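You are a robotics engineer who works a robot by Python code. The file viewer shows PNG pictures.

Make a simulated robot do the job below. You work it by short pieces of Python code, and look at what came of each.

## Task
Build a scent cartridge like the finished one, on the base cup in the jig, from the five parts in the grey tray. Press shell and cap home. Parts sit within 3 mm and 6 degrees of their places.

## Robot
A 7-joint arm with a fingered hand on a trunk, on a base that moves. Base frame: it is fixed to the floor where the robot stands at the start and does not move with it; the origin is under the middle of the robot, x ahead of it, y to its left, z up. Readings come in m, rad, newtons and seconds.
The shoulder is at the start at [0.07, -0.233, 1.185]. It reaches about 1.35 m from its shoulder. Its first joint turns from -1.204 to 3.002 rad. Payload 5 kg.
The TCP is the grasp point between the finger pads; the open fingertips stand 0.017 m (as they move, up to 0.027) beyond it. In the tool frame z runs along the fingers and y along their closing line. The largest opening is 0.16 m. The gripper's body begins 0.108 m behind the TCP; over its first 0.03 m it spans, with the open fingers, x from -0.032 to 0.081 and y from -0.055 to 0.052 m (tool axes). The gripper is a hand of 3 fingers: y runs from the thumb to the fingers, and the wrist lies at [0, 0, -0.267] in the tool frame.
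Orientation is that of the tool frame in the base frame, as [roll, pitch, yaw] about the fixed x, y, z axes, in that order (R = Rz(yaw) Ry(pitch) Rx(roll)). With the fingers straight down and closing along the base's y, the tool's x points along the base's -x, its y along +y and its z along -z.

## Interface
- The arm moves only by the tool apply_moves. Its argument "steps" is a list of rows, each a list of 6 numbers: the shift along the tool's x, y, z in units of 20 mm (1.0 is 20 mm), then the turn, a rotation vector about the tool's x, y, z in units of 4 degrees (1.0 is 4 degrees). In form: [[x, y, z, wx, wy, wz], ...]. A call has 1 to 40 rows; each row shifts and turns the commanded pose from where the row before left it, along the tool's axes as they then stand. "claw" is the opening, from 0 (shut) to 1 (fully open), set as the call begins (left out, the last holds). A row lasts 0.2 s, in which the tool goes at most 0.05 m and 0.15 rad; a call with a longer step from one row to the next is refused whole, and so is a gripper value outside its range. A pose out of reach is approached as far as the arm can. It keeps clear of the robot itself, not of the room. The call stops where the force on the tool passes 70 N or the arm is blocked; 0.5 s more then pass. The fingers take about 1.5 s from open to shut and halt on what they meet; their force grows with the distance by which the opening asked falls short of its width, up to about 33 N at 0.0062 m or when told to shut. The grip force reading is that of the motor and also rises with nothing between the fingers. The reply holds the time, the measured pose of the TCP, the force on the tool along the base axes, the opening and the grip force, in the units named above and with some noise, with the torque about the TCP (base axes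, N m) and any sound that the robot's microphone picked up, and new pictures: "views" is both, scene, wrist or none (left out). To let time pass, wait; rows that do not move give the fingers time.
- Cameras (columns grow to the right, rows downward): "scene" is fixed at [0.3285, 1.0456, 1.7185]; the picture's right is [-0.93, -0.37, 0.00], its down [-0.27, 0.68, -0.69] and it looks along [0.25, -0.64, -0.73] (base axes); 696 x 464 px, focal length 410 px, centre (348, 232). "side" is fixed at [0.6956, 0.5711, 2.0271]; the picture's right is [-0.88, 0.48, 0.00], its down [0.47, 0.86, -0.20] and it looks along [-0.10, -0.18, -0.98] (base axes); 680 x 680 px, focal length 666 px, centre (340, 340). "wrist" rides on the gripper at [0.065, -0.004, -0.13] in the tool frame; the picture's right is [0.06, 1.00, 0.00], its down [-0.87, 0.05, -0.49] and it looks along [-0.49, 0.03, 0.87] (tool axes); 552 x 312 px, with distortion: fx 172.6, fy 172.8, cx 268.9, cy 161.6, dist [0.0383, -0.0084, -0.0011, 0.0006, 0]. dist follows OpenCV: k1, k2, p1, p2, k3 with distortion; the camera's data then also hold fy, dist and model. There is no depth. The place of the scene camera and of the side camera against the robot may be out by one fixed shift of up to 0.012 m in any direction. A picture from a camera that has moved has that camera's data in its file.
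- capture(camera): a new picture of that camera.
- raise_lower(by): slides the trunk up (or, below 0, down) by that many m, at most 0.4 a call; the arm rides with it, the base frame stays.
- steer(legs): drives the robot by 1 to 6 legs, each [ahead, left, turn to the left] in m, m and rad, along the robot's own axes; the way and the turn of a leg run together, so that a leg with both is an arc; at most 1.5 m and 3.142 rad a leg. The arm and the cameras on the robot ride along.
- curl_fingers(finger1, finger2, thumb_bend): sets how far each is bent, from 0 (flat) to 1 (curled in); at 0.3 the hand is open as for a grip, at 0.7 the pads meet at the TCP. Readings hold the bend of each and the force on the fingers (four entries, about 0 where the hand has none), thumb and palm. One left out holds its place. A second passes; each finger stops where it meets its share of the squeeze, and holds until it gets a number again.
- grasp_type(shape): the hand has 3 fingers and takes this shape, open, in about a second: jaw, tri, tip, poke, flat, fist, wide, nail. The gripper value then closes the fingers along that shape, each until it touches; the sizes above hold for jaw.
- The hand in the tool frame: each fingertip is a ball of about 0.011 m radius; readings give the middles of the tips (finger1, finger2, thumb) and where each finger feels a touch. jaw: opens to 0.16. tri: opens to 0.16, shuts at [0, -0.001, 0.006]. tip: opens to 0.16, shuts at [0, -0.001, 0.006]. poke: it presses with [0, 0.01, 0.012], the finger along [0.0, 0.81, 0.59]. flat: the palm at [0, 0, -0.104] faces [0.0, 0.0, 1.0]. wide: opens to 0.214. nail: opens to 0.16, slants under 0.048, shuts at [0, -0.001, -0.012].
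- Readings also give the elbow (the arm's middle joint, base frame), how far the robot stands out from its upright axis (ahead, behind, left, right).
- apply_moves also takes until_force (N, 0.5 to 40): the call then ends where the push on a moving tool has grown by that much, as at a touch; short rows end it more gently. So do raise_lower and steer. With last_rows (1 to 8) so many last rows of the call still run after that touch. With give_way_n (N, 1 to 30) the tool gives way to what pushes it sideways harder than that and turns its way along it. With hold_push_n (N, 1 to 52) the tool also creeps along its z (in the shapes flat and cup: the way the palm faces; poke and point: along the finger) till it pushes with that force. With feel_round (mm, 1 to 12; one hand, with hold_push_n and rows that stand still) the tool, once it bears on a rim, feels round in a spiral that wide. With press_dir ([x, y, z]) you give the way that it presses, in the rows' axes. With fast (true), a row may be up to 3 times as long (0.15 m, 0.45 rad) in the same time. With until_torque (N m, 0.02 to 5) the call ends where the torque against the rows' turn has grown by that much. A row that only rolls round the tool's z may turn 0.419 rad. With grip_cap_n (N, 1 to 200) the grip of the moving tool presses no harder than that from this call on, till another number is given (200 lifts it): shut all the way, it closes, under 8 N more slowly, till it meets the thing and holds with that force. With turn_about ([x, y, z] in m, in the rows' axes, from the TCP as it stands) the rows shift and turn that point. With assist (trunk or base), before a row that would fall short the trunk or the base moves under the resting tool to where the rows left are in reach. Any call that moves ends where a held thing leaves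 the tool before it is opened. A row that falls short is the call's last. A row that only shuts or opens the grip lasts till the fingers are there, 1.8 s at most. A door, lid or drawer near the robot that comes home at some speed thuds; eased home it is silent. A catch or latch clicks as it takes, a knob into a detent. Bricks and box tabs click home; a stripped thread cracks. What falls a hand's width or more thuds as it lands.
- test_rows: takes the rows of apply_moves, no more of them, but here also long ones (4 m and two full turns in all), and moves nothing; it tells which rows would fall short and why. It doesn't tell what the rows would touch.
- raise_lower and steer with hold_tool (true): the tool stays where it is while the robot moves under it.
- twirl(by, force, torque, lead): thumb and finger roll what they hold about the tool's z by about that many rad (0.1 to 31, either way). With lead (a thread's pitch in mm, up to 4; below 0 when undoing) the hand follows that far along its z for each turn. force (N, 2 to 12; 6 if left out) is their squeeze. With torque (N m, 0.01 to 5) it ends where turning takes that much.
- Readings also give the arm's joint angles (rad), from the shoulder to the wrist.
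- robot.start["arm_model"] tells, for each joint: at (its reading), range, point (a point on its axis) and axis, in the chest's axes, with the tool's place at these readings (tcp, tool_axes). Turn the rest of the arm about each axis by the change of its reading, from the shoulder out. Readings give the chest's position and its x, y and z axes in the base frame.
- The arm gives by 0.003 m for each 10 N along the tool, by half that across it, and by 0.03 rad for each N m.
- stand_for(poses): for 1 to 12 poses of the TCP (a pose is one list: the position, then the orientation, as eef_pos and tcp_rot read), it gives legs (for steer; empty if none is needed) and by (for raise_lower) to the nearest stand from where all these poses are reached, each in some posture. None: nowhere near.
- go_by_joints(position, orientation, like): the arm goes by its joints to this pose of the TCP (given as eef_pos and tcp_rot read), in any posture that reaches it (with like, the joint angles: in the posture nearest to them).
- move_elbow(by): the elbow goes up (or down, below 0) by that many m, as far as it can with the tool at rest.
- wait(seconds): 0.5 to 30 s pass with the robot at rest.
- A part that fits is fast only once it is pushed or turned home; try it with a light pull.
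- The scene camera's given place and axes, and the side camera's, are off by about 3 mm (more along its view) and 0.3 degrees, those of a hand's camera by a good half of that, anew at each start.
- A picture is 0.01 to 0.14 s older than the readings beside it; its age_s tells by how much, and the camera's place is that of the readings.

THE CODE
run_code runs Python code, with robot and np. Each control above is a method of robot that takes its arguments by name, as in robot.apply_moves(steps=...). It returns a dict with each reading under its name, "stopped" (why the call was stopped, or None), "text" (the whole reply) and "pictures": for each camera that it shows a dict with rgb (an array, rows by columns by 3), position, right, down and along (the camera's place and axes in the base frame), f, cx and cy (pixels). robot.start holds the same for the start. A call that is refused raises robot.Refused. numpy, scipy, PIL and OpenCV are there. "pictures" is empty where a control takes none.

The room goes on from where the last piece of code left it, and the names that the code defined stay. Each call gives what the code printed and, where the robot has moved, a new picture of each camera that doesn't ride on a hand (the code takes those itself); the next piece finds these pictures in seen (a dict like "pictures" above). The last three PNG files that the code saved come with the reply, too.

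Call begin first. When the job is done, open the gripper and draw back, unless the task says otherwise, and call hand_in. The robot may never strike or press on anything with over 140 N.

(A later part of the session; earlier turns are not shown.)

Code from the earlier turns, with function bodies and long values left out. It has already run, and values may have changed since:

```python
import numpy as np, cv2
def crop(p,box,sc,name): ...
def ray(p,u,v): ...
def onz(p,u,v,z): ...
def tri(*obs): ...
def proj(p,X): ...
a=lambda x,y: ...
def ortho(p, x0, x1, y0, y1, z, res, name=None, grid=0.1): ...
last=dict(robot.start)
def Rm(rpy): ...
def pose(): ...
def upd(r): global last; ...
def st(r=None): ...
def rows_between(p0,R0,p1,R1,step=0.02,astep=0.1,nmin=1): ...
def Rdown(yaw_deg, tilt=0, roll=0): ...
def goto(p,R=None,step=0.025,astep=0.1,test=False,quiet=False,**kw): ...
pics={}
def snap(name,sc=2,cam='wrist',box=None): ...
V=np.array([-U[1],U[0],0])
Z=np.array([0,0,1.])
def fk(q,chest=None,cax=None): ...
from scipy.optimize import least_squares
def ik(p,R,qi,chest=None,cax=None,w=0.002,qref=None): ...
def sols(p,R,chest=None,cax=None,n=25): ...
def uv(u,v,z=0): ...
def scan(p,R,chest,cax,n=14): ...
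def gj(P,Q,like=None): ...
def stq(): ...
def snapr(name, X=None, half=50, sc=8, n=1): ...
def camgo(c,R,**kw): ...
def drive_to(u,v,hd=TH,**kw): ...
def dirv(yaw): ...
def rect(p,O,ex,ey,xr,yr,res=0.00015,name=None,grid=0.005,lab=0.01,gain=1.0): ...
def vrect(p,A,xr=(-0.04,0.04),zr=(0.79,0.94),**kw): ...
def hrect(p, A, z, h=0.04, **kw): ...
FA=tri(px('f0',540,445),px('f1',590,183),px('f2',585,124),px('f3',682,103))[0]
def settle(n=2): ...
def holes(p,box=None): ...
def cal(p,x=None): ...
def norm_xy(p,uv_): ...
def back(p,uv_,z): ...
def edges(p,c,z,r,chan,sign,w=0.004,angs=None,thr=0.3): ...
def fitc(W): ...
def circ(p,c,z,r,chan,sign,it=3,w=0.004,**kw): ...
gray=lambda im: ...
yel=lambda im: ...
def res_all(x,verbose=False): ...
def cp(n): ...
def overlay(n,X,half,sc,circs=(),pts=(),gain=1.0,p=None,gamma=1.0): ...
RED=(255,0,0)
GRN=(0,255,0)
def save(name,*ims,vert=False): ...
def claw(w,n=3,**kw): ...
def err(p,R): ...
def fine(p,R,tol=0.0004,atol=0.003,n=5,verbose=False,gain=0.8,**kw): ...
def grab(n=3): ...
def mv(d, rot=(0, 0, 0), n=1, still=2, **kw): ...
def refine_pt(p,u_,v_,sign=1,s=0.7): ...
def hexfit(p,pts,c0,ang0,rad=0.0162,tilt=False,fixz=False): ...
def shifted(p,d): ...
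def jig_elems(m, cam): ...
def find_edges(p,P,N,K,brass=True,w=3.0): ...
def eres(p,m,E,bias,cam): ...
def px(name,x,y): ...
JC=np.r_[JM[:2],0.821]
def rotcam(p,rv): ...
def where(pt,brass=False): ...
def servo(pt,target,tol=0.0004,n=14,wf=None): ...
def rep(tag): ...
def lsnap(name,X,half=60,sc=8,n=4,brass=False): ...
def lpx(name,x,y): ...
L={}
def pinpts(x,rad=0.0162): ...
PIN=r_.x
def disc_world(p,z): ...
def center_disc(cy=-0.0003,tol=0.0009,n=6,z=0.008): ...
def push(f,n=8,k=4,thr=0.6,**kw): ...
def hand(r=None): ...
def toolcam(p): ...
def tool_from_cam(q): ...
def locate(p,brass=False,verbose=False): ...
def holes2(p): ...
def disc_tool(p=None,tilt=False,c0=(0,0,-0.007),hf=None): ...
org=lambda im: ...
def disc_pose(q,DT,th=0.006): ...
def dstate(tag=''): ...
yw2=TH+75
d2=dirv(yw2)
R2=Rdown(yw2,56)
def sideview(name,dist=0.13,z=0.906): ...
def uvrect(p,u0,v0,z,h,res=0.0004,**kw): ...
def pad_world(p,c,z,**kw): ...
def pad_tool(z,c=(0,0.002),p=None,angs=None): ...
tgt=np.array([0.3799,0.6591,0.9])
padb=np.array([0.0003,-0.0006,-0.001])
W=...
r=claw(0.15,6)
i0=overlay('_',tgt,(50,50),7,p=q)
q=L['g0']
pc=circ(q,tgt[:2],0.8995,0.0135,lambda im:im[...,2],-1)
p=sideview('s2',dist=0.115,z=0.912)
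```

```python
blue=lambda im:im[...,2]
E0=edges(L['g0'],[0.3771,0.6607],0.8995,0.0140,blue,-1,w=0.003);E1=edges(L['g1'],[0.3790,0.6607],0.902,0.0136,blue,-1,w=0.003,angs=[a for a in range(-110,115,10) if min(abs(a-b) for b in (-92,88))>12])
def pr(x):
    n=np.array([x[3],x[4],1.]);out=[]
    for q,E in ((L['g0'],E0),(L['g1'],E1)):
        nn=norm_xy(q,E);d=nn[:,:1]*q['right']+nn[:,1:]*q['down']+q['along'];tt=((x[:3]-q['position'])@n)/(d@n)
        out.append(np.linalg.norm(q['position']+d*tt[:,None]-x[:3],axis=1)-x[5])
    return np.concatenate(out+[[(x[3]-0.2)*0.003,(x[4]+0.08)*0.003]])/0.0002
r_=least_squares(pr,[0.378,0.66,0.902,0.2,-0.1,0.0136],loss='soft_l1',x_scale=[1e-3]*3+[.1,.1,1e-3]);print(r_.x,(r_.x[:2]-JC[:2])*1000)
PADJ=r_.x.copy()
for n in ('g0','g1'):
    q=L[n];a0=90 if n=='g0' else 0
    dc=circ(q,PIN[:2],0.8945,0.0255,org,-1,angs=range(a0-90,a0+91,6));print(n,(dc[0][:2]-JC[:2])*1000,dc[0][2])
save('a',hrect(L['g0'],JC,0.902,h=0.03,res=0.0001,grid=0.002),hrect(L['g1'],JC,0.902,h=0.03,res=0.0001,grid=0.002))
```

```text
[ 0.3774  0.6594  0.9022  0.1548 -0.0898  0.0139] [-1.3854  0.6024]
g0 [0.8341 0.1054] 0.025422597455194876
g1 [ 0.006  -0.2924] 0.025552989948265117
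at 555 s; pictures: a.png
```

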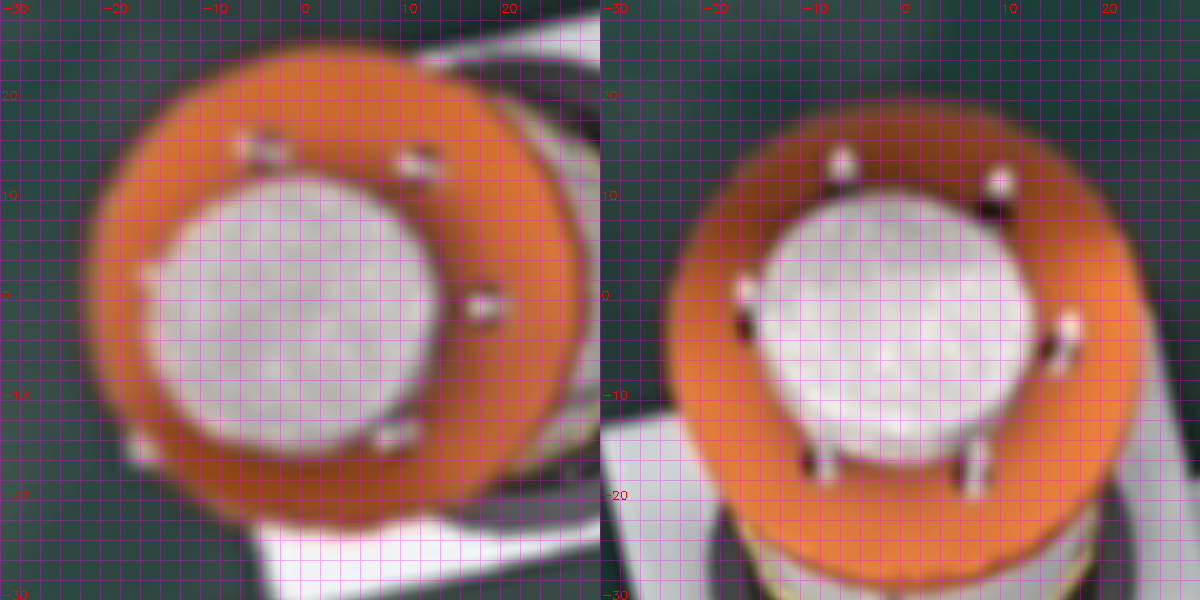

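```python
goto(np.r_[JC[:2],1.0],Rdown(yw2));stq()
upd(robot.grasp_type(shape='nail'));claw(0.29,6)
goto(np.r_[JC[:2],1.0],Rdown(178),astep=0.14)
Rn=Rdown(267.5);print(goto(np.r_[JC[:2],1.0],Rn,test=True))
goto(np.r_[JC[:2],1.0],Rn,astep=0.14);stq();hand()
thb=np.array([0.0,last['fingertips'][2][1],-0.0125])
g=np.array([JC[0]-0.031,JC[1]+0.0018,0.93])
goto(g-Rn@thb,Rn,step=0.02);settle()
W,q=where(thb);print(W,q['n'],q['sd'])
save('a',overlay('_',tgt,(70,60),7,p=q,pts=[(pinpts(PIN),GRN),(W[None],RED)]))
```

```text
t 556.7 pos [0.3794 0.661  0.999 ] rot [ 3.141  0.006 -1.61 ] F [-0.1, 0.5, -0.4] T [-0.04, -0.04, 0.05] w 0.16 ff 0.1 stop None
   q [ 1.717  0.134 -2.053  1.969 -1.087 -0.044  0.499] elb [0.57 0.19 1.56] chest [-0.05  0.45  1.49]
t 564.4 pos [0.3774 0.6572 0.9999] rot [ 3.135  0.    -0.03 ] F [0.1, 0.4, -0.3] T [0.0, -0.01, -0.04] w 0.0474 ff 0.0 stop None
every row is in reach
fingertips at the last pose, as now bent (base frame): [[0.412, 0.673, 1.011], [0.411, 0.643, 1.011], [0.344, 0.661, 1.012]]
t 567.2 pos [0.3779 0.6588 0.9995] rot [ 3.14  -0.002  1.53 ] F [-0.2, 0.8, 0.5] T [0.03, -0.01, -0.05] w 0.0474 ff 0.1 stop None
   q [ 1.923 -0.009 -2.311  1.993 -0.766  0.049 -2.543] elb [0.55 0.26 1.67] chest [-0.05  0.45  1.5 ]
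   w 0.0474 ff 0.1 [0.1, 0.1, 0.1, 0.0, 0.1, 0.0] tips [ 14.7  33.1 -11.7 -15.5  33.3 -11.5   0.2 -34.9 -12.5] touch []
t 568.7 pos [0.3817 0.6613 0.9169] rot [3.141 0.    1.528] F [0.2, 0.0, 0.7] T [-0.03, 0.0, 0.03] w 0.0477 ff 0.1 stop None
[0.3483 0.6624 0.9299] 83 0.1418563012631759
at 569 s; pictures: scene, side, a.png
```

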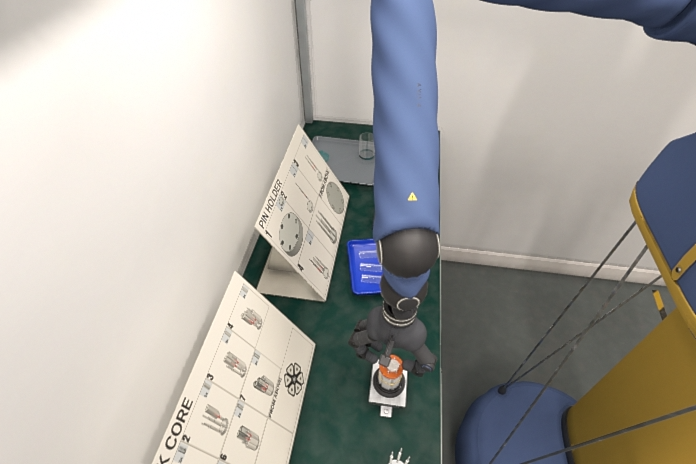

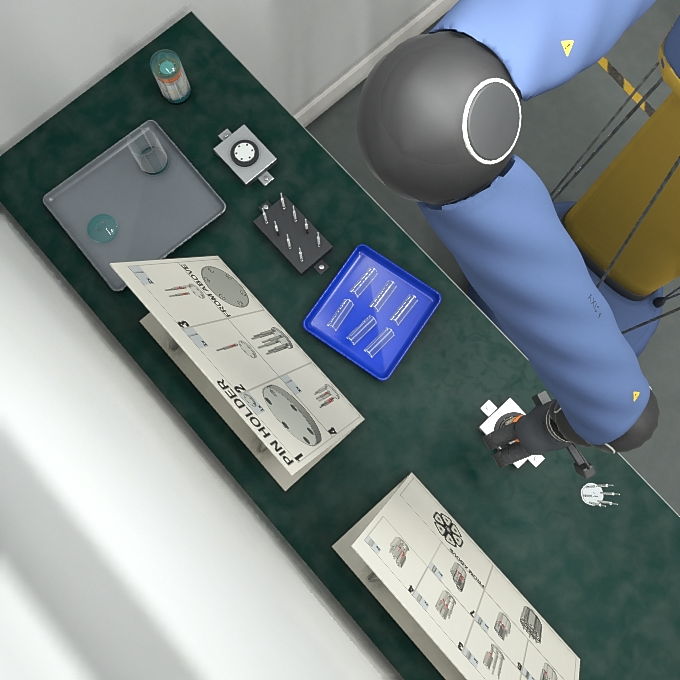

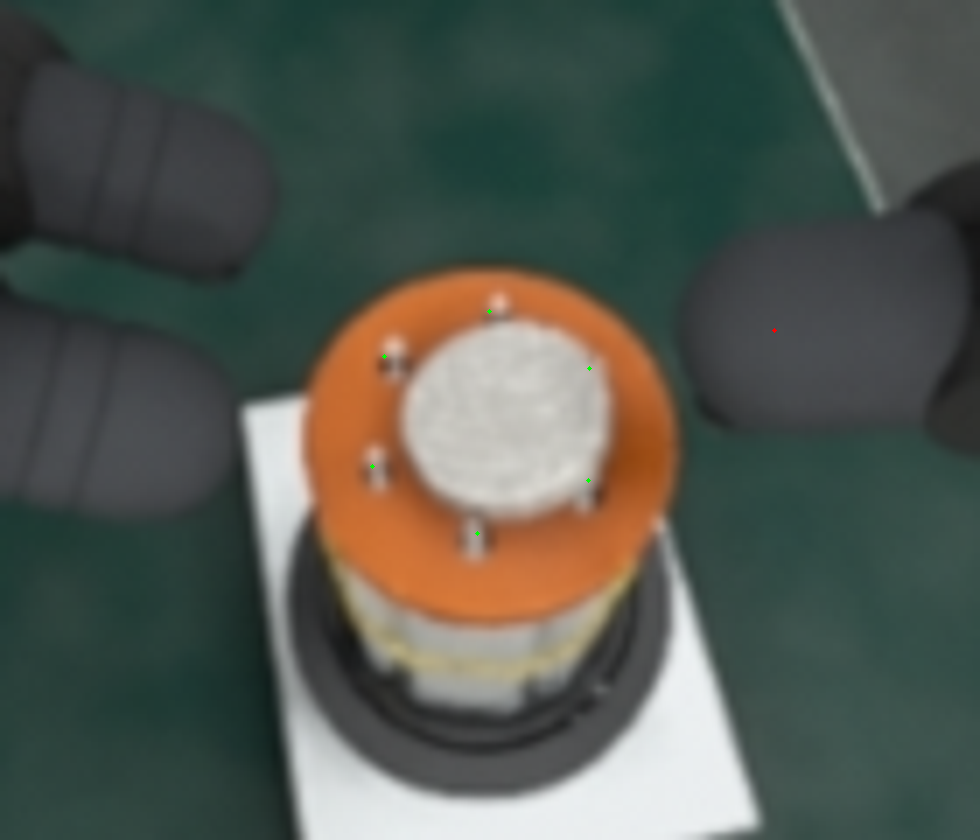

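```python
mv(np.array([JC[0]-0.030,JC[1]+0.0018,0.9085])-W,n=5,still=4)
ims=[]
def padstate(tag=''):
    W,q=where(thb)
    pc=circ(q,JC[:2],0.8997,0.0137,blue,-1,w=0.004,angs=[a for a in range(-130,131,10) if min(abs(a-b) for b in (-95,-35,25,85))>11])
    print(tag,'thumb',((W-JC)*1000).round(1),'pad',((pc[0][:2]-JC[:2])*1000).round(2),round(pc[0][2]*1000,2),round(pc[1]*1000,2),last['mean force'],last['finger forces'])
    ims.append(overlay('_',tgt,(45,35),5,p=q));return W,pc
W,pc=padstate()
for xg in (-0.028,-0.0268,-0.0257):
    mv(np.array([JC[0]+xg,JC[1]+0.0018,0.9085])-W,still=4) if False else mv((np.array([JC[0]+xg,JC[1]+0.0018,0.9085])-W)*np.array([1,0.5,0.5]),still=4)
    W,pc=padstate()
save('a',np.hstack(ims[:2]),np.hstack(ims[2:]),vert=True)
```

```text
thumb [-28.2  -0.4  88.2] pad [-3.1   0.07] 14.34 0.47 [-0.03, 0.01, -0.04] [0.0, 0.0, 0.0, 0.0, 0.0, 0.0]
 thumb [-28.    0.9  87.7] pad [-2.97  0.11] 14.45 0.5 [0.08, 0.44, 0.14] [0.0, 0.0, 0.1, 0.0, 0.0, 0.0]
 thumb [-27.3   1.1  87.5] pad [-3.2  -0.01] 14.34 0.44 [0.02, 0.04, -0.17] [0.0, 0.0, 0.0, 0.1, 0.2, 0.0]
 thumb [-26.2   1.5  87.5] pad [-2.97 -0.07] 14.37 0.44 [-0.22, -0.49, 0.08] [0.1, 0.1, 0.0, 0.0, 0.0, 0.1]
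at 574 s; pictures: scene, side, a.png
```

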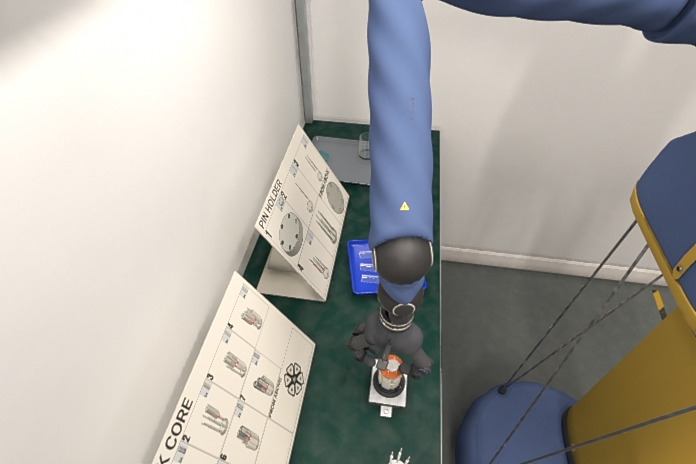

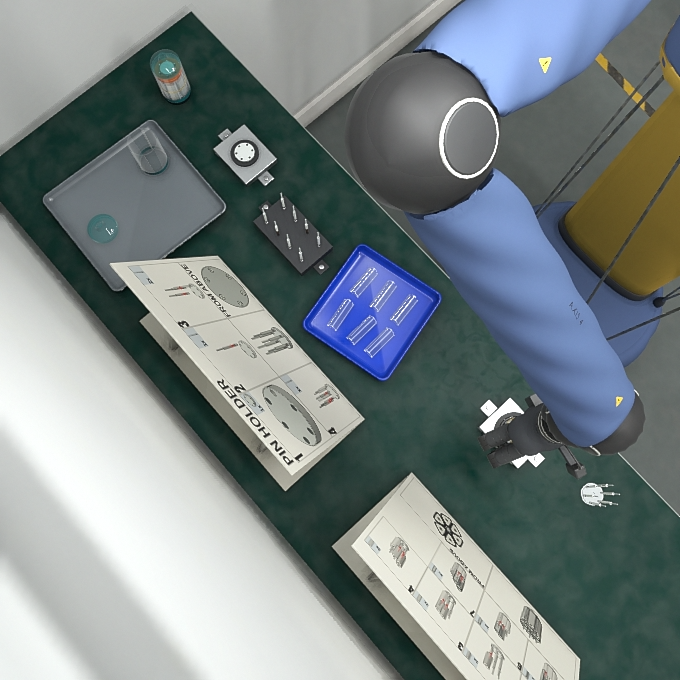

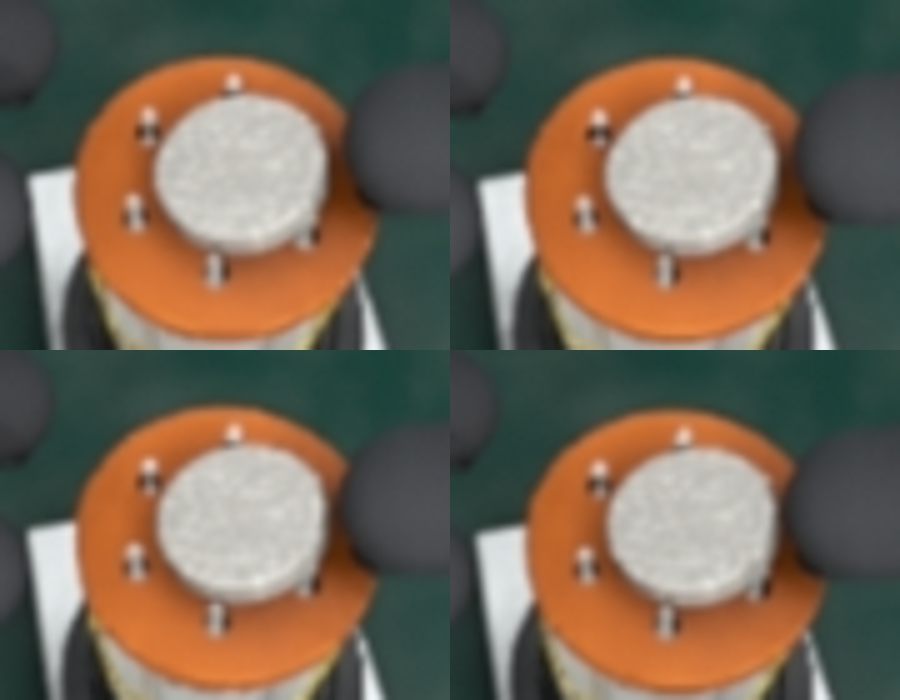

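```python
ims=[]
for i in range(6):
    d=np.array([0.0011,(JC[1]+0.0018-W[1])*0.4,(0.908-W[2])*0.4])
    mv(d,still=4);W,pc=padstate()
    if pc[0][0]-JC[0]>-0.0012 or W[0]-JC[0]>-0.0222 or max(last['finger forces'])>0.5:break
while len(ims)%3: ims.append(ims[-1]*0)
save('a',*[np.hstack(ims[i:i+3]) for i in range(0,len(ims),3)],vert=True)
```

```text
thumb [-25.5   1.8  86.3] pad [-2.66  0.25] 14.33 0.57 [-0.11, 0.03, -0.17] [0.0, 0.0, 0.1, 0.0, 0.1, 0.1]
 thumb [-24.7   2.1  86.3] pad [-2.02  0.33] 14.43 0.65 [-0.1, 0.02, -0.3] [0.0, 0.1, 0.0, 0.0, 0.1, 0.0]
 thumb [-23.4   1.7  87.4] pad [-0.24  0.99] 13.97 0.1 [0.41, 0.3, 0.07] [0.0, 0.1, 0.0, 0.1, 0.0, 0.0]
at 578 s; pictures: scene, side, a.png
```

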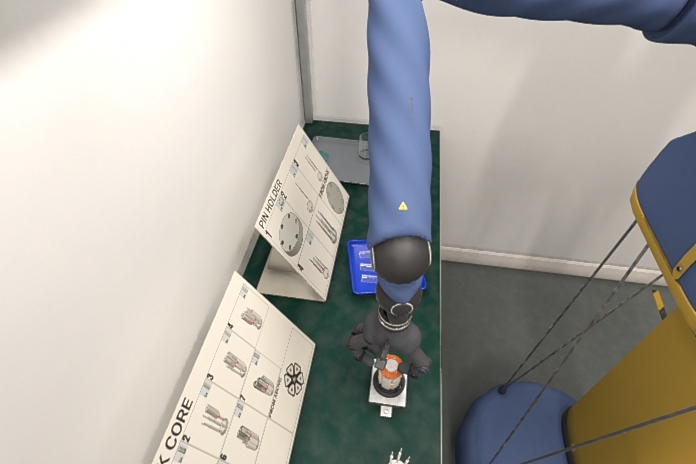

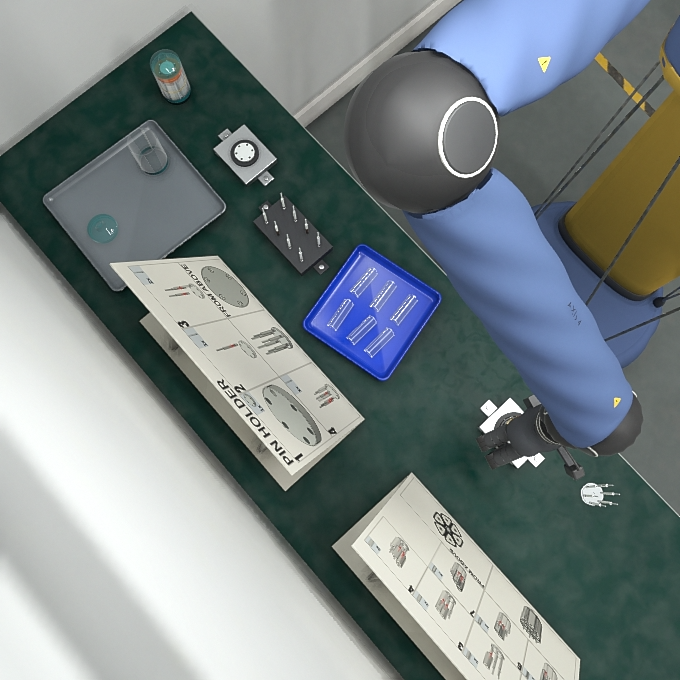

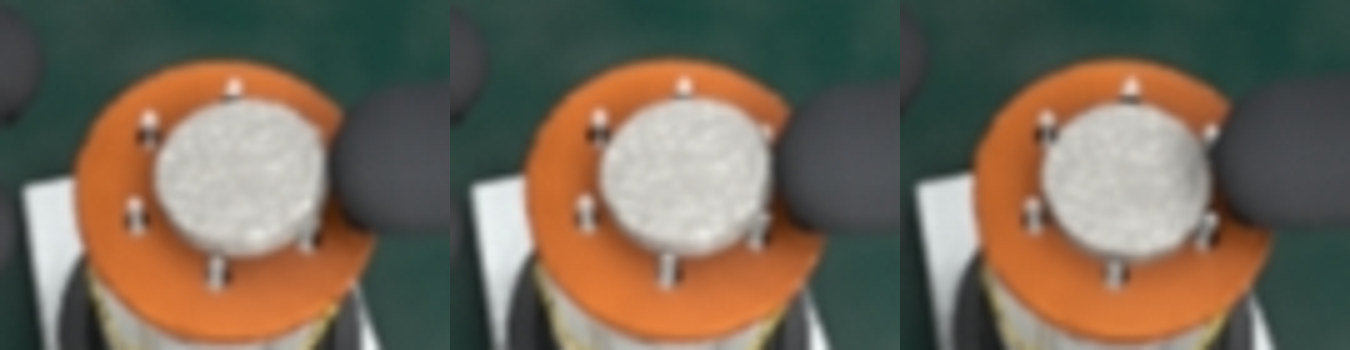

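```python
mv((-0.004,0,0.002),n=2);mv((0,0,0.035),n=4)
def topcheck(name,yaw):
    lsnap(name,tgt,50,7);q=L[name]
    dc=circ(q,JC[:2],0.8945,0.0255,org,-1,angs=range(int(yaw)-90,int(yaw)+91,6))
    pc=circ(q,JC[:2],0.8997,0.0137,blue,-1,w=0.003,angs=[a for a in range(0,360,10) if abs((a-25+30)%60-30)>11])
    print(name,'disc',((dc[0][:2]-JC[:2])*1000).round(2),round(dc[0][2]*1000,2),'pad',((pc[0][:2]-JC[:2])*1000).round(2),round(pc[0][2]*1000,2),round(pc[1]*1000,2))
topcheck('h0',267)
mv((0,0,0.05),n=3)
goto(np.r_[JC[:2],0.985],Rdown(178),astep=0.14);goto(np.r_[JC[:2],0.985],Rdown(yw2),astep=0.14)
upd(robot.grasp_type(shape='jaw'))
goto(np.r_[JC[:2],0.92],Rdown(yw2));settle();topcheck('h1',88)
goto(np.r_[JC[:2],1.0]-V*0.03,Rdown(yw2))
camgo(JC*[1,1,0]-d2*0.17+Z*1.03,Rdown(yw2,50))
p=sideview('s3',dist=0.125,z=0.906)
save('a',vrect(p,JC,zr=(0.806,0.93)),vrect(cp('f3'),FA,zr=(0.79,0.914)))
camgo(JC*[1,1,0]-d2*0.18+Z*0.95,R2,quiet=True);camgo(JC*[1,1,0]-d2*0.17+Z*1.06,Rdown(yw2,45));
```

```text
h0 n 81 0.13 tcp [0.3852 0.6593 0.9343]
h0 disc [-0.17 -0.14] 25.47 pad [-0.29  0.97] 13.84 0.11
t 583.8 pos [0.3757 0.658  0.9826] rot [ 3.141  0.007 -0.037] F [0.0, 1.2, 0.0] T [-0.03, 0.02, 0.0] w 0.0477 ff 0.1 stop None
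t 586.7 pos [0.3811 0.6615 0.9844] rot [-3.139 -0.004 -1.609] F [-0.6, 0.2, 0.2] T [0.02, -0.03, 0.0] w 0.0477 ff 0.0 stop None
t 588.8 pos [0.381  0.6584 0.9211] rot [ 3.138  0.002 -1.604] F [1.1, 0.1, -0.6] T [0.03, 0.03, -0.01] w 0.1598 ff 0.0 stop None
h1 n 79 0.11 tcp [0.3812 0.6574 0.9212]
h1 disc [0.71 0.11] 25.62 pad [0.41 0.83] 13.84 0.46
t 590.5 pos [0.3832 0.628  0.9991] rot [-3.141 -0.001 -1.605] F [0.3, 0.2, 0.2] T [-0.02, 0.04, 0.01] w 0.1598 ff 0.1 stop None
t 592.6 pos [0.3742 0.6314 0.9975] rot [-3.138  0.863 -1.601] F [-0.2, -0.3, -0.2] T [-0.04, 0.03, 0.0] w 0.1598 ff 0.0 stop None
t 596.8 pos [0.3721 0.6745 0.888 ] rot [-3.139  0.978 -1.604] F [0.4, 0.5, -0.3] T [0.0, -0.05, 0.0] w 0.1598 ff 0.1 stop None
   q [ 0.991  0.698 -1.848  1.974 -0.079 -0.274 -0.618] elb [ 0.4  -0.11  1.25] chest [-0.05  0.45  1.51]
t 599.6 pos [0.375  0.6239 1.014 ] rot [ 3.139  0.789 -1.616] F [-0.8, -0.1, 0.1] T [0.06, -0.02, -0.02] w 0.1598 ff 0.1 stop None
at 600 s; pictures: scene, side, h0.png, h1.png, a.png
```

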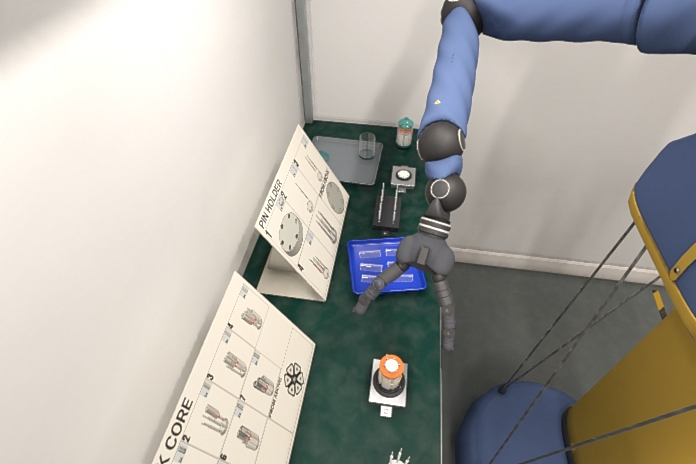

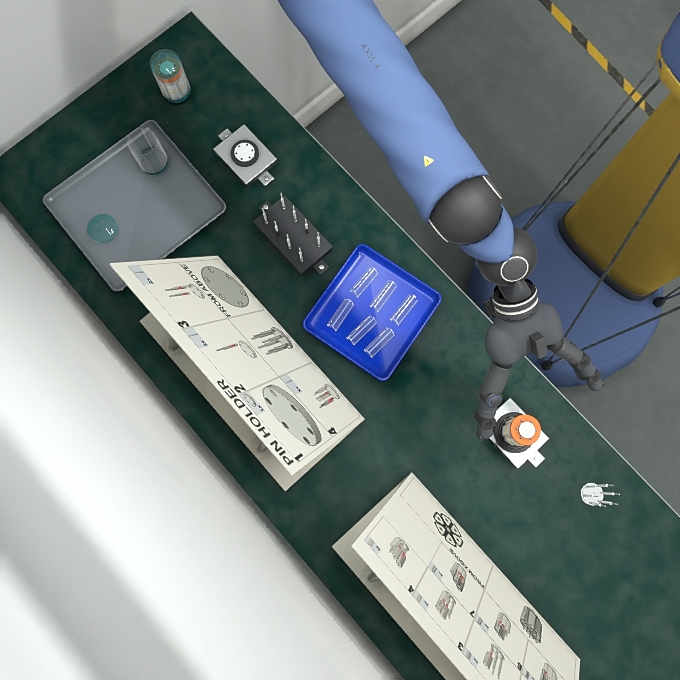

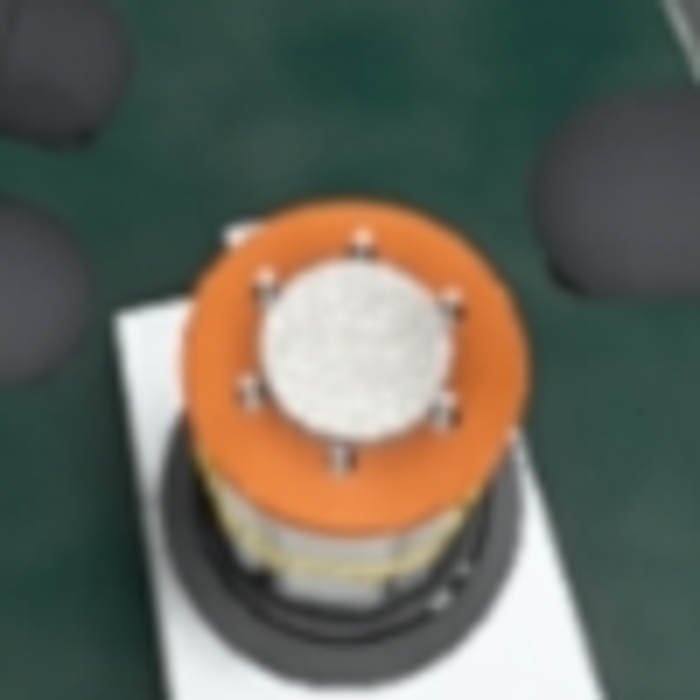

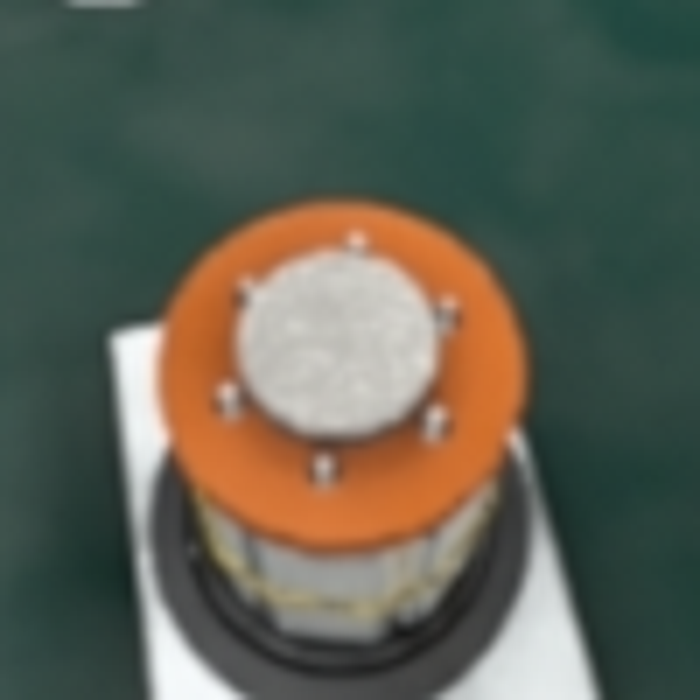

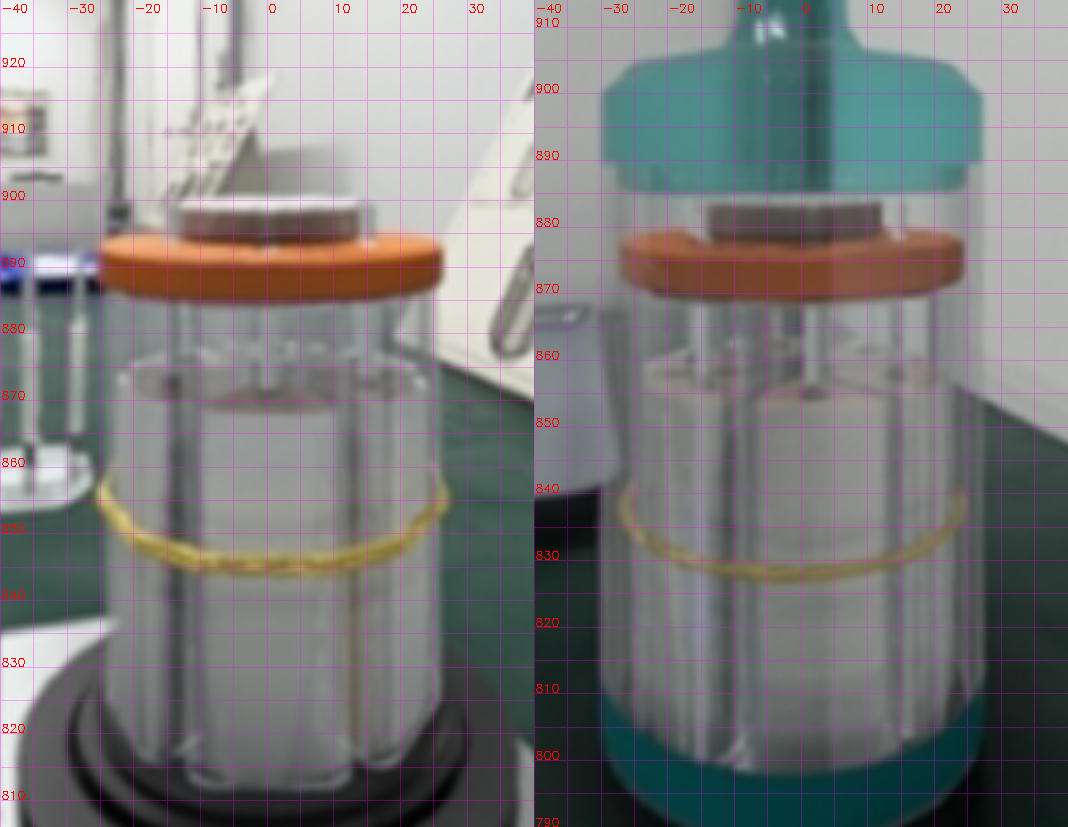

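```python
Rs=Rdown(88)
goto(uv(0.52,0.35,1.03),Rs,astep=0.12,claw=0.47);stq()
goto(uv(0.62,-0.22,1.02),Rs,step=0.04);stq()
SHELL=np.array([0.722,-0.1405,0.804])
goto(np.r_[SHELL[:2],0.99],Rs,step=0.03)
goto(np.r_[SHELL[:2],0.925],Rs,step=0.02);settle();stq()
snapr('u0',SHELL+Z*0.04,half=65,sc=7,n=6)
save('a',hrect(cp('u0'),SHELL,0.804),hrect(cp('u0'),SHELL,0.885),hrect(cp('o3'),SHELL,0.804))
save('b',vrect(cp('c1'),SHELL,zr=(0.78,0.9)),vrect(cp('e2'),SHELL,zr=(0.78,0.9)))
```

```text
t 601.5 pos [0.4274 0.4628 1.0346] rot [-3.14  -0.001 -1.603] F [0.6, -0.8, 0.4] T [0.0, 0.04, 0.0] w 0.078 ff 4.9 stop None
   q [ 1.662  0.562 -1.957  2.171 -1.253 -0.129  0.278] elb [ 0.51 -0.04  1.54] chest [-0.05  0.45  1.51]
t 605.0 pos [ 0.6574 -0.0753  1.0146] rot [ 3.137 -0.005 -1.6  ] F [-0.5, -0.1, -0.8] T [0.04, -0.03, -0.02] w 0.0751 ff 0.2 stop None
   q [ 1.716  1.257 -2.061  1.587 -1.222  0.03  -0.974] elb [ 0.23 -0.3   1.53] chest [-0.05  0.44  1.52]
t 606.4 pos [ 0.7189 -0.1432  0.9942] rot [-3.141  0.001 -1.608] F [0.0, -0.3, 0.1] T [0.0, -0.02, -0.01] w 0.0751 ff 0.0 stop None
t 608.4 pos [ 0.7236 -0.1381  0.9272] rot [-3.139  0.001 -1.608] F [-0.4, 0.3, 0.7] T [0.01, 0.01, -0.01] w 0.0751 ff 0.1 stop None
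   q [ 1.573  1.141 -2.091  1.258 -1.07   0.145 -1.133] elb [ 0.29 -0.27  1.49] chest [-0.05  0.44  1.51]
at 609 s; pictures: scene, side, u0.png, a.png, b.png
```

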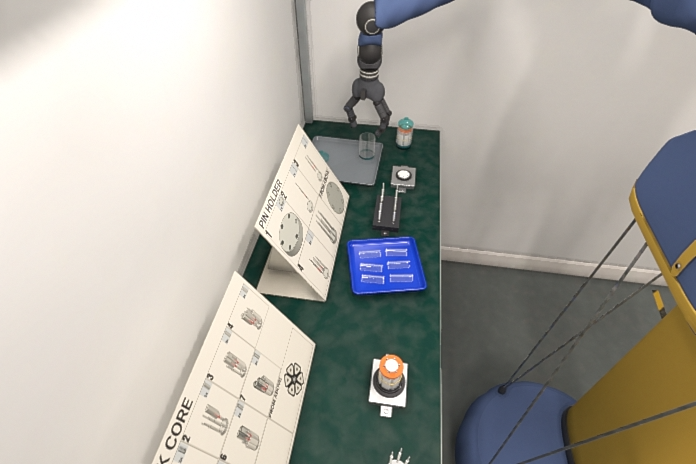

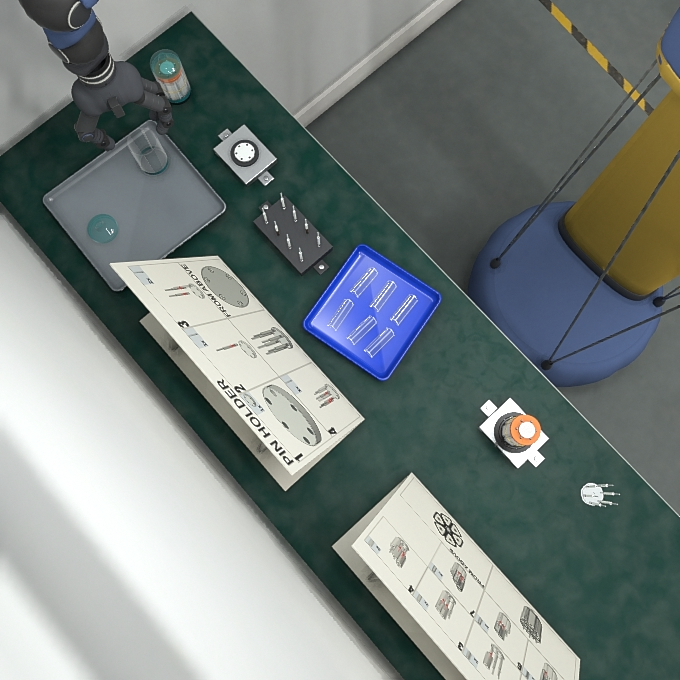

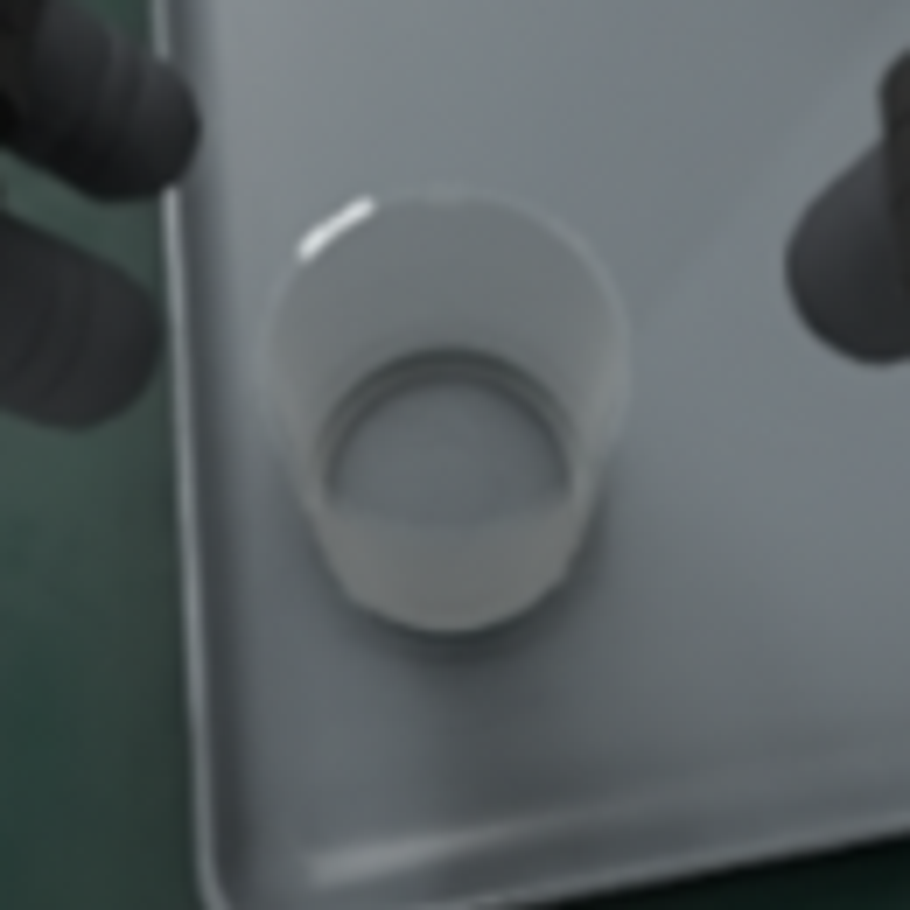

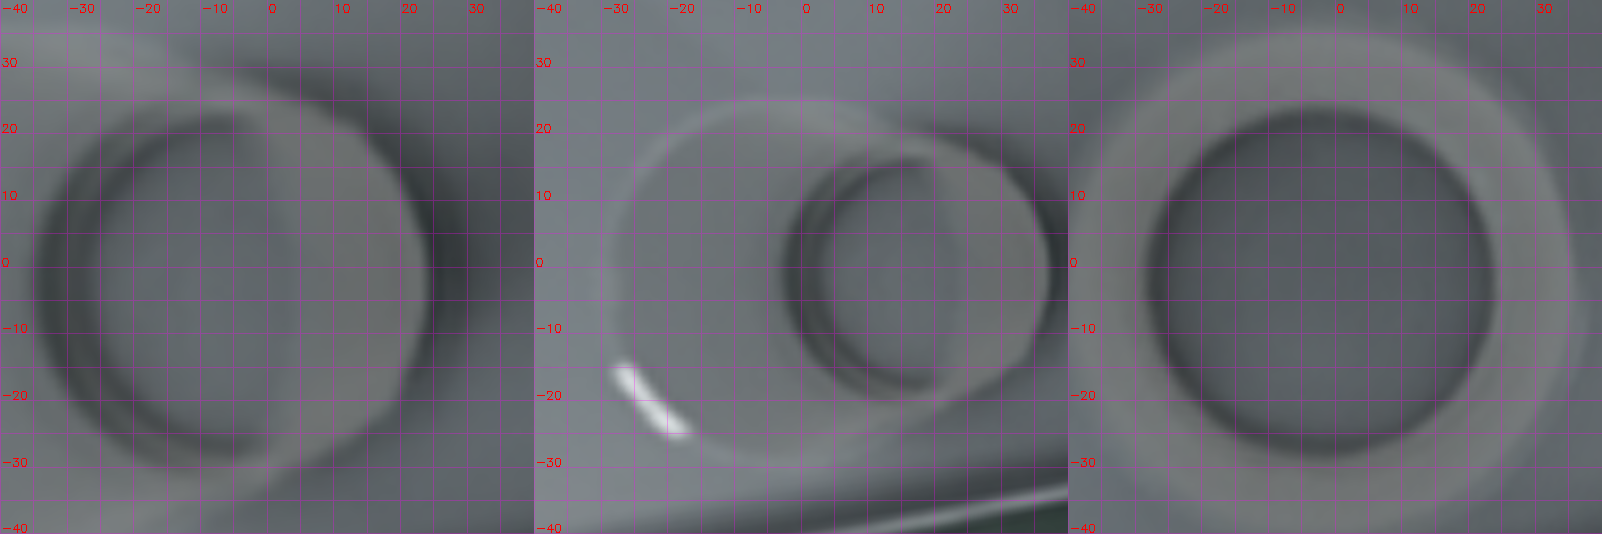

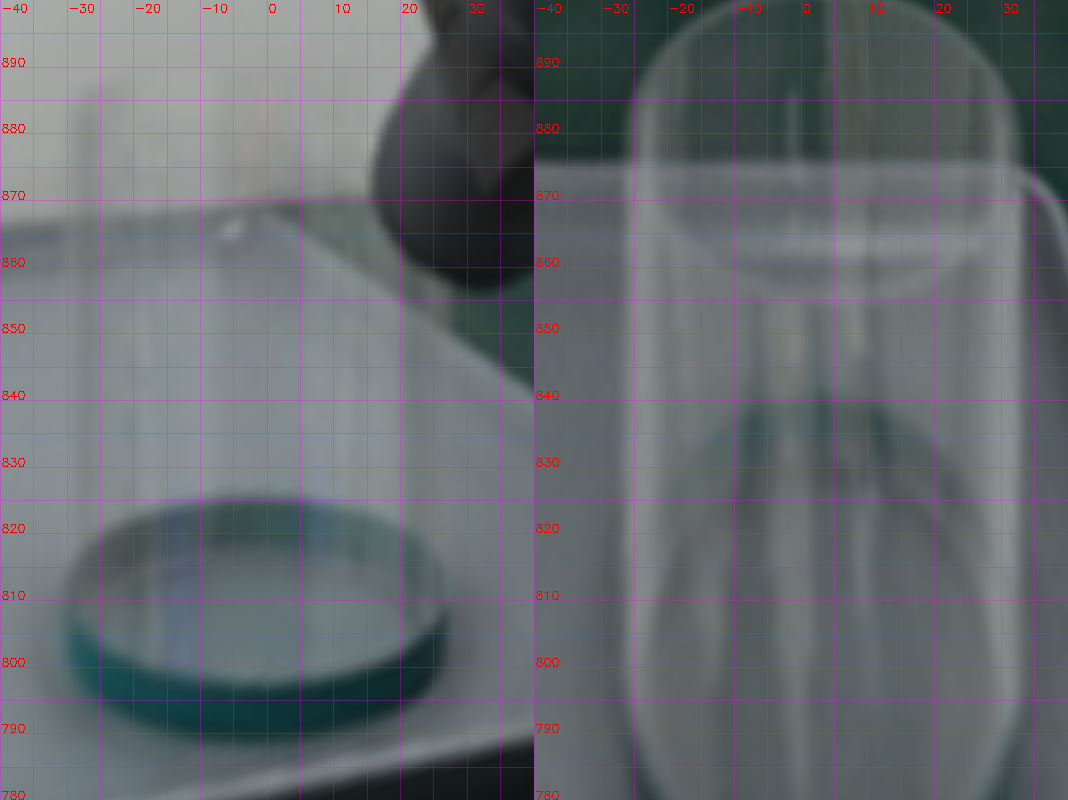

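```python
SHELL=np.array([0.7195,-0.1378,0.804])
goto(np.r_[SHELL[:2],0.872]-Rs[:,1]*0.0008,Rs,step=0.01,until_force=3);settle();st()
def shell_view(p,c=(0,0),zb=0.068,zt=-0.012,name='a',extra=None):
    tc=toolcam(p);ex=np.array([0,-1.,0]);ey=np.array([-1.,0,0])
    f=lambda z:rect(tc,np.array([c[0],c[1],z]),ex,ey,(-0.036,0.036),(-0.036,0.036),res=0.00011,grid=0.004,lab=0.008,gain=1.3)
    return f(zb),f(zt)
p=grab(8);pics['u1']=p
save('a',*shell_view(p))
```

```text
t 611.5 pos [ 0.7212 -0.1374  0.8715] rot [-3.141  0.001 -1.608] F [-0.2, 0.9, 0.1] T [-0.01, 0.0, -0.01] w 0.0751 ff 0.0 stop None
t 612.4 pos [ 0.721  -0.1372  0.8711] rot [-3.139  0.001 -1.608] F [-0.6, 0.2, 0.2] T [-0.02, -0.02, -0.02] w 0.0751 ff 0.0 stop None
at 612 s; pictures: scene, side, a.png
```

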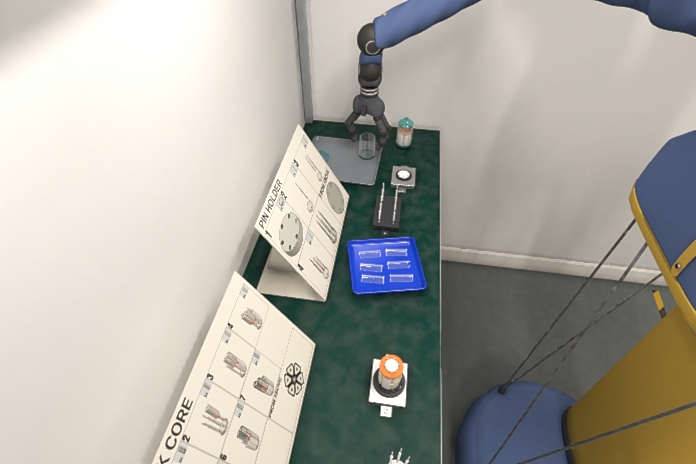

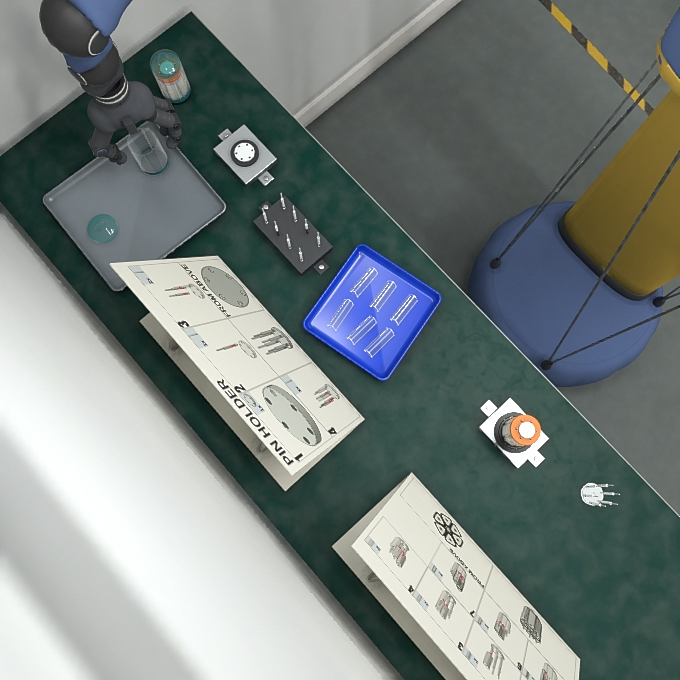

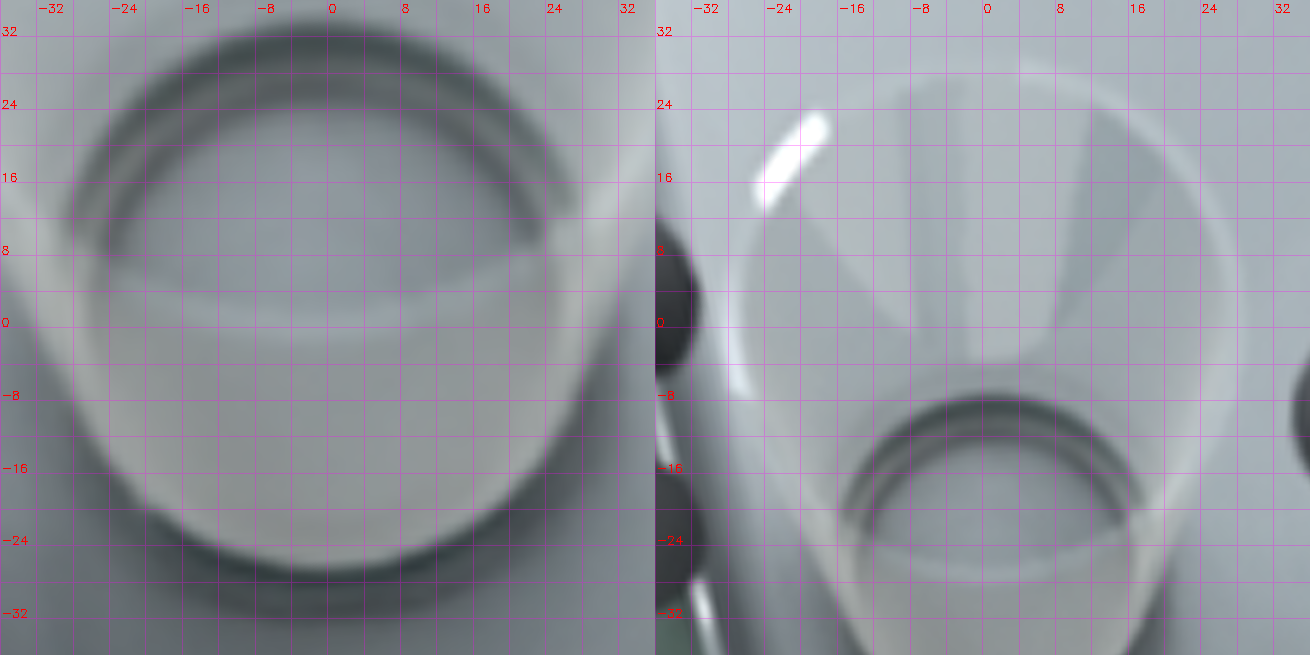

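```python
r=claw(0.0,8,grip_cap_n=15);hand();print(r['mean force'])
pics['u2']=grab(8)
mv((0,0,0.03),n=4);hand()
goto(np.r_[SHELL[:2],1.03],Rs,step=0.02)
goto(uv(0.56,-0.1,1.03),Rs,step=0.025)
goto(np.r_[JC[:2],1.0]-V*0.17,Rs,step=0.03);settle();stq();hand()
pics['u3']=grab(10)
save('a',*shell_view(pics['u2']));save('b',*shell_view(pics['u3']))
```

```text
w 0.049 ff 15.3 [6.9, 7.2, 0.1, 0.1, 14.1, 0.0] tips [ 14.8  35.6   6.3 -15.3  35.2   6.   -0.3 -37.2   3.8] touch [[11.3, 27.6, 5.8], [-11.7, 26.4, 5.7], [-1.3, -27.1, 4.1]]
[0.09, 0.04, -0.1]
   w 0.049 ff 15.2 [6.9, 7.3, 0.0, 0.1, 14.1, 0.0] tips [ 14.8  35.6   6.3 -15.3  35.2   6.   -0.3 -37.2   3.8] touch [[10.9, 27.9, 6.4], [-12.0, 27.5, 5.7], [-1.5, -27.1, 4.4]]
t 618.1 pos [ 0.7199 -0.1377  1.0291] rot [ 3.14  -0.003 -1.601] F [-0.9, 0.2, -0.7] T [-0.01, 0.0, -0.02] w 0.049 ff 15.4 stop None
t 620.5 pos [0.5666 0.0319 1.0322] rot [ 3.141 -0.001 -1.611] F [0.8, -0.4, -0.8] T [0.0, -0.04, -0.01] w 0.049 ff 15.2 stop None
t 624.3 pos [0.4158 0.4889 1.0023] rot [ 3.141 -0.004 -1.602] F [-0.4, 0.5, -1.7] T [0.01, 0.0, 0.01] w 0.0487 ff 15.3 stop None
   q [ 1.581  0.501 -1.972  2.114 -1.225 -0.195  0.281] elb [ 0.53 -0.01  1.51] chest [-0.05  0.45  1.52]
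   w 0.0487 ff 15.0 [6.6, 7.1, 0.0, 0.0, 13.1, 0.0] tips [ 15.1  33.1   5.8 -15.1  33.9   6.3   0.2 -35.9   5. ] touch [[11.0, 26.9, 6.2], [-11.5, 26.7, 5.7], [-0.5, -27.2, 4.7]]
at 625 s; pictures: scene, side, a.png, b.png
```

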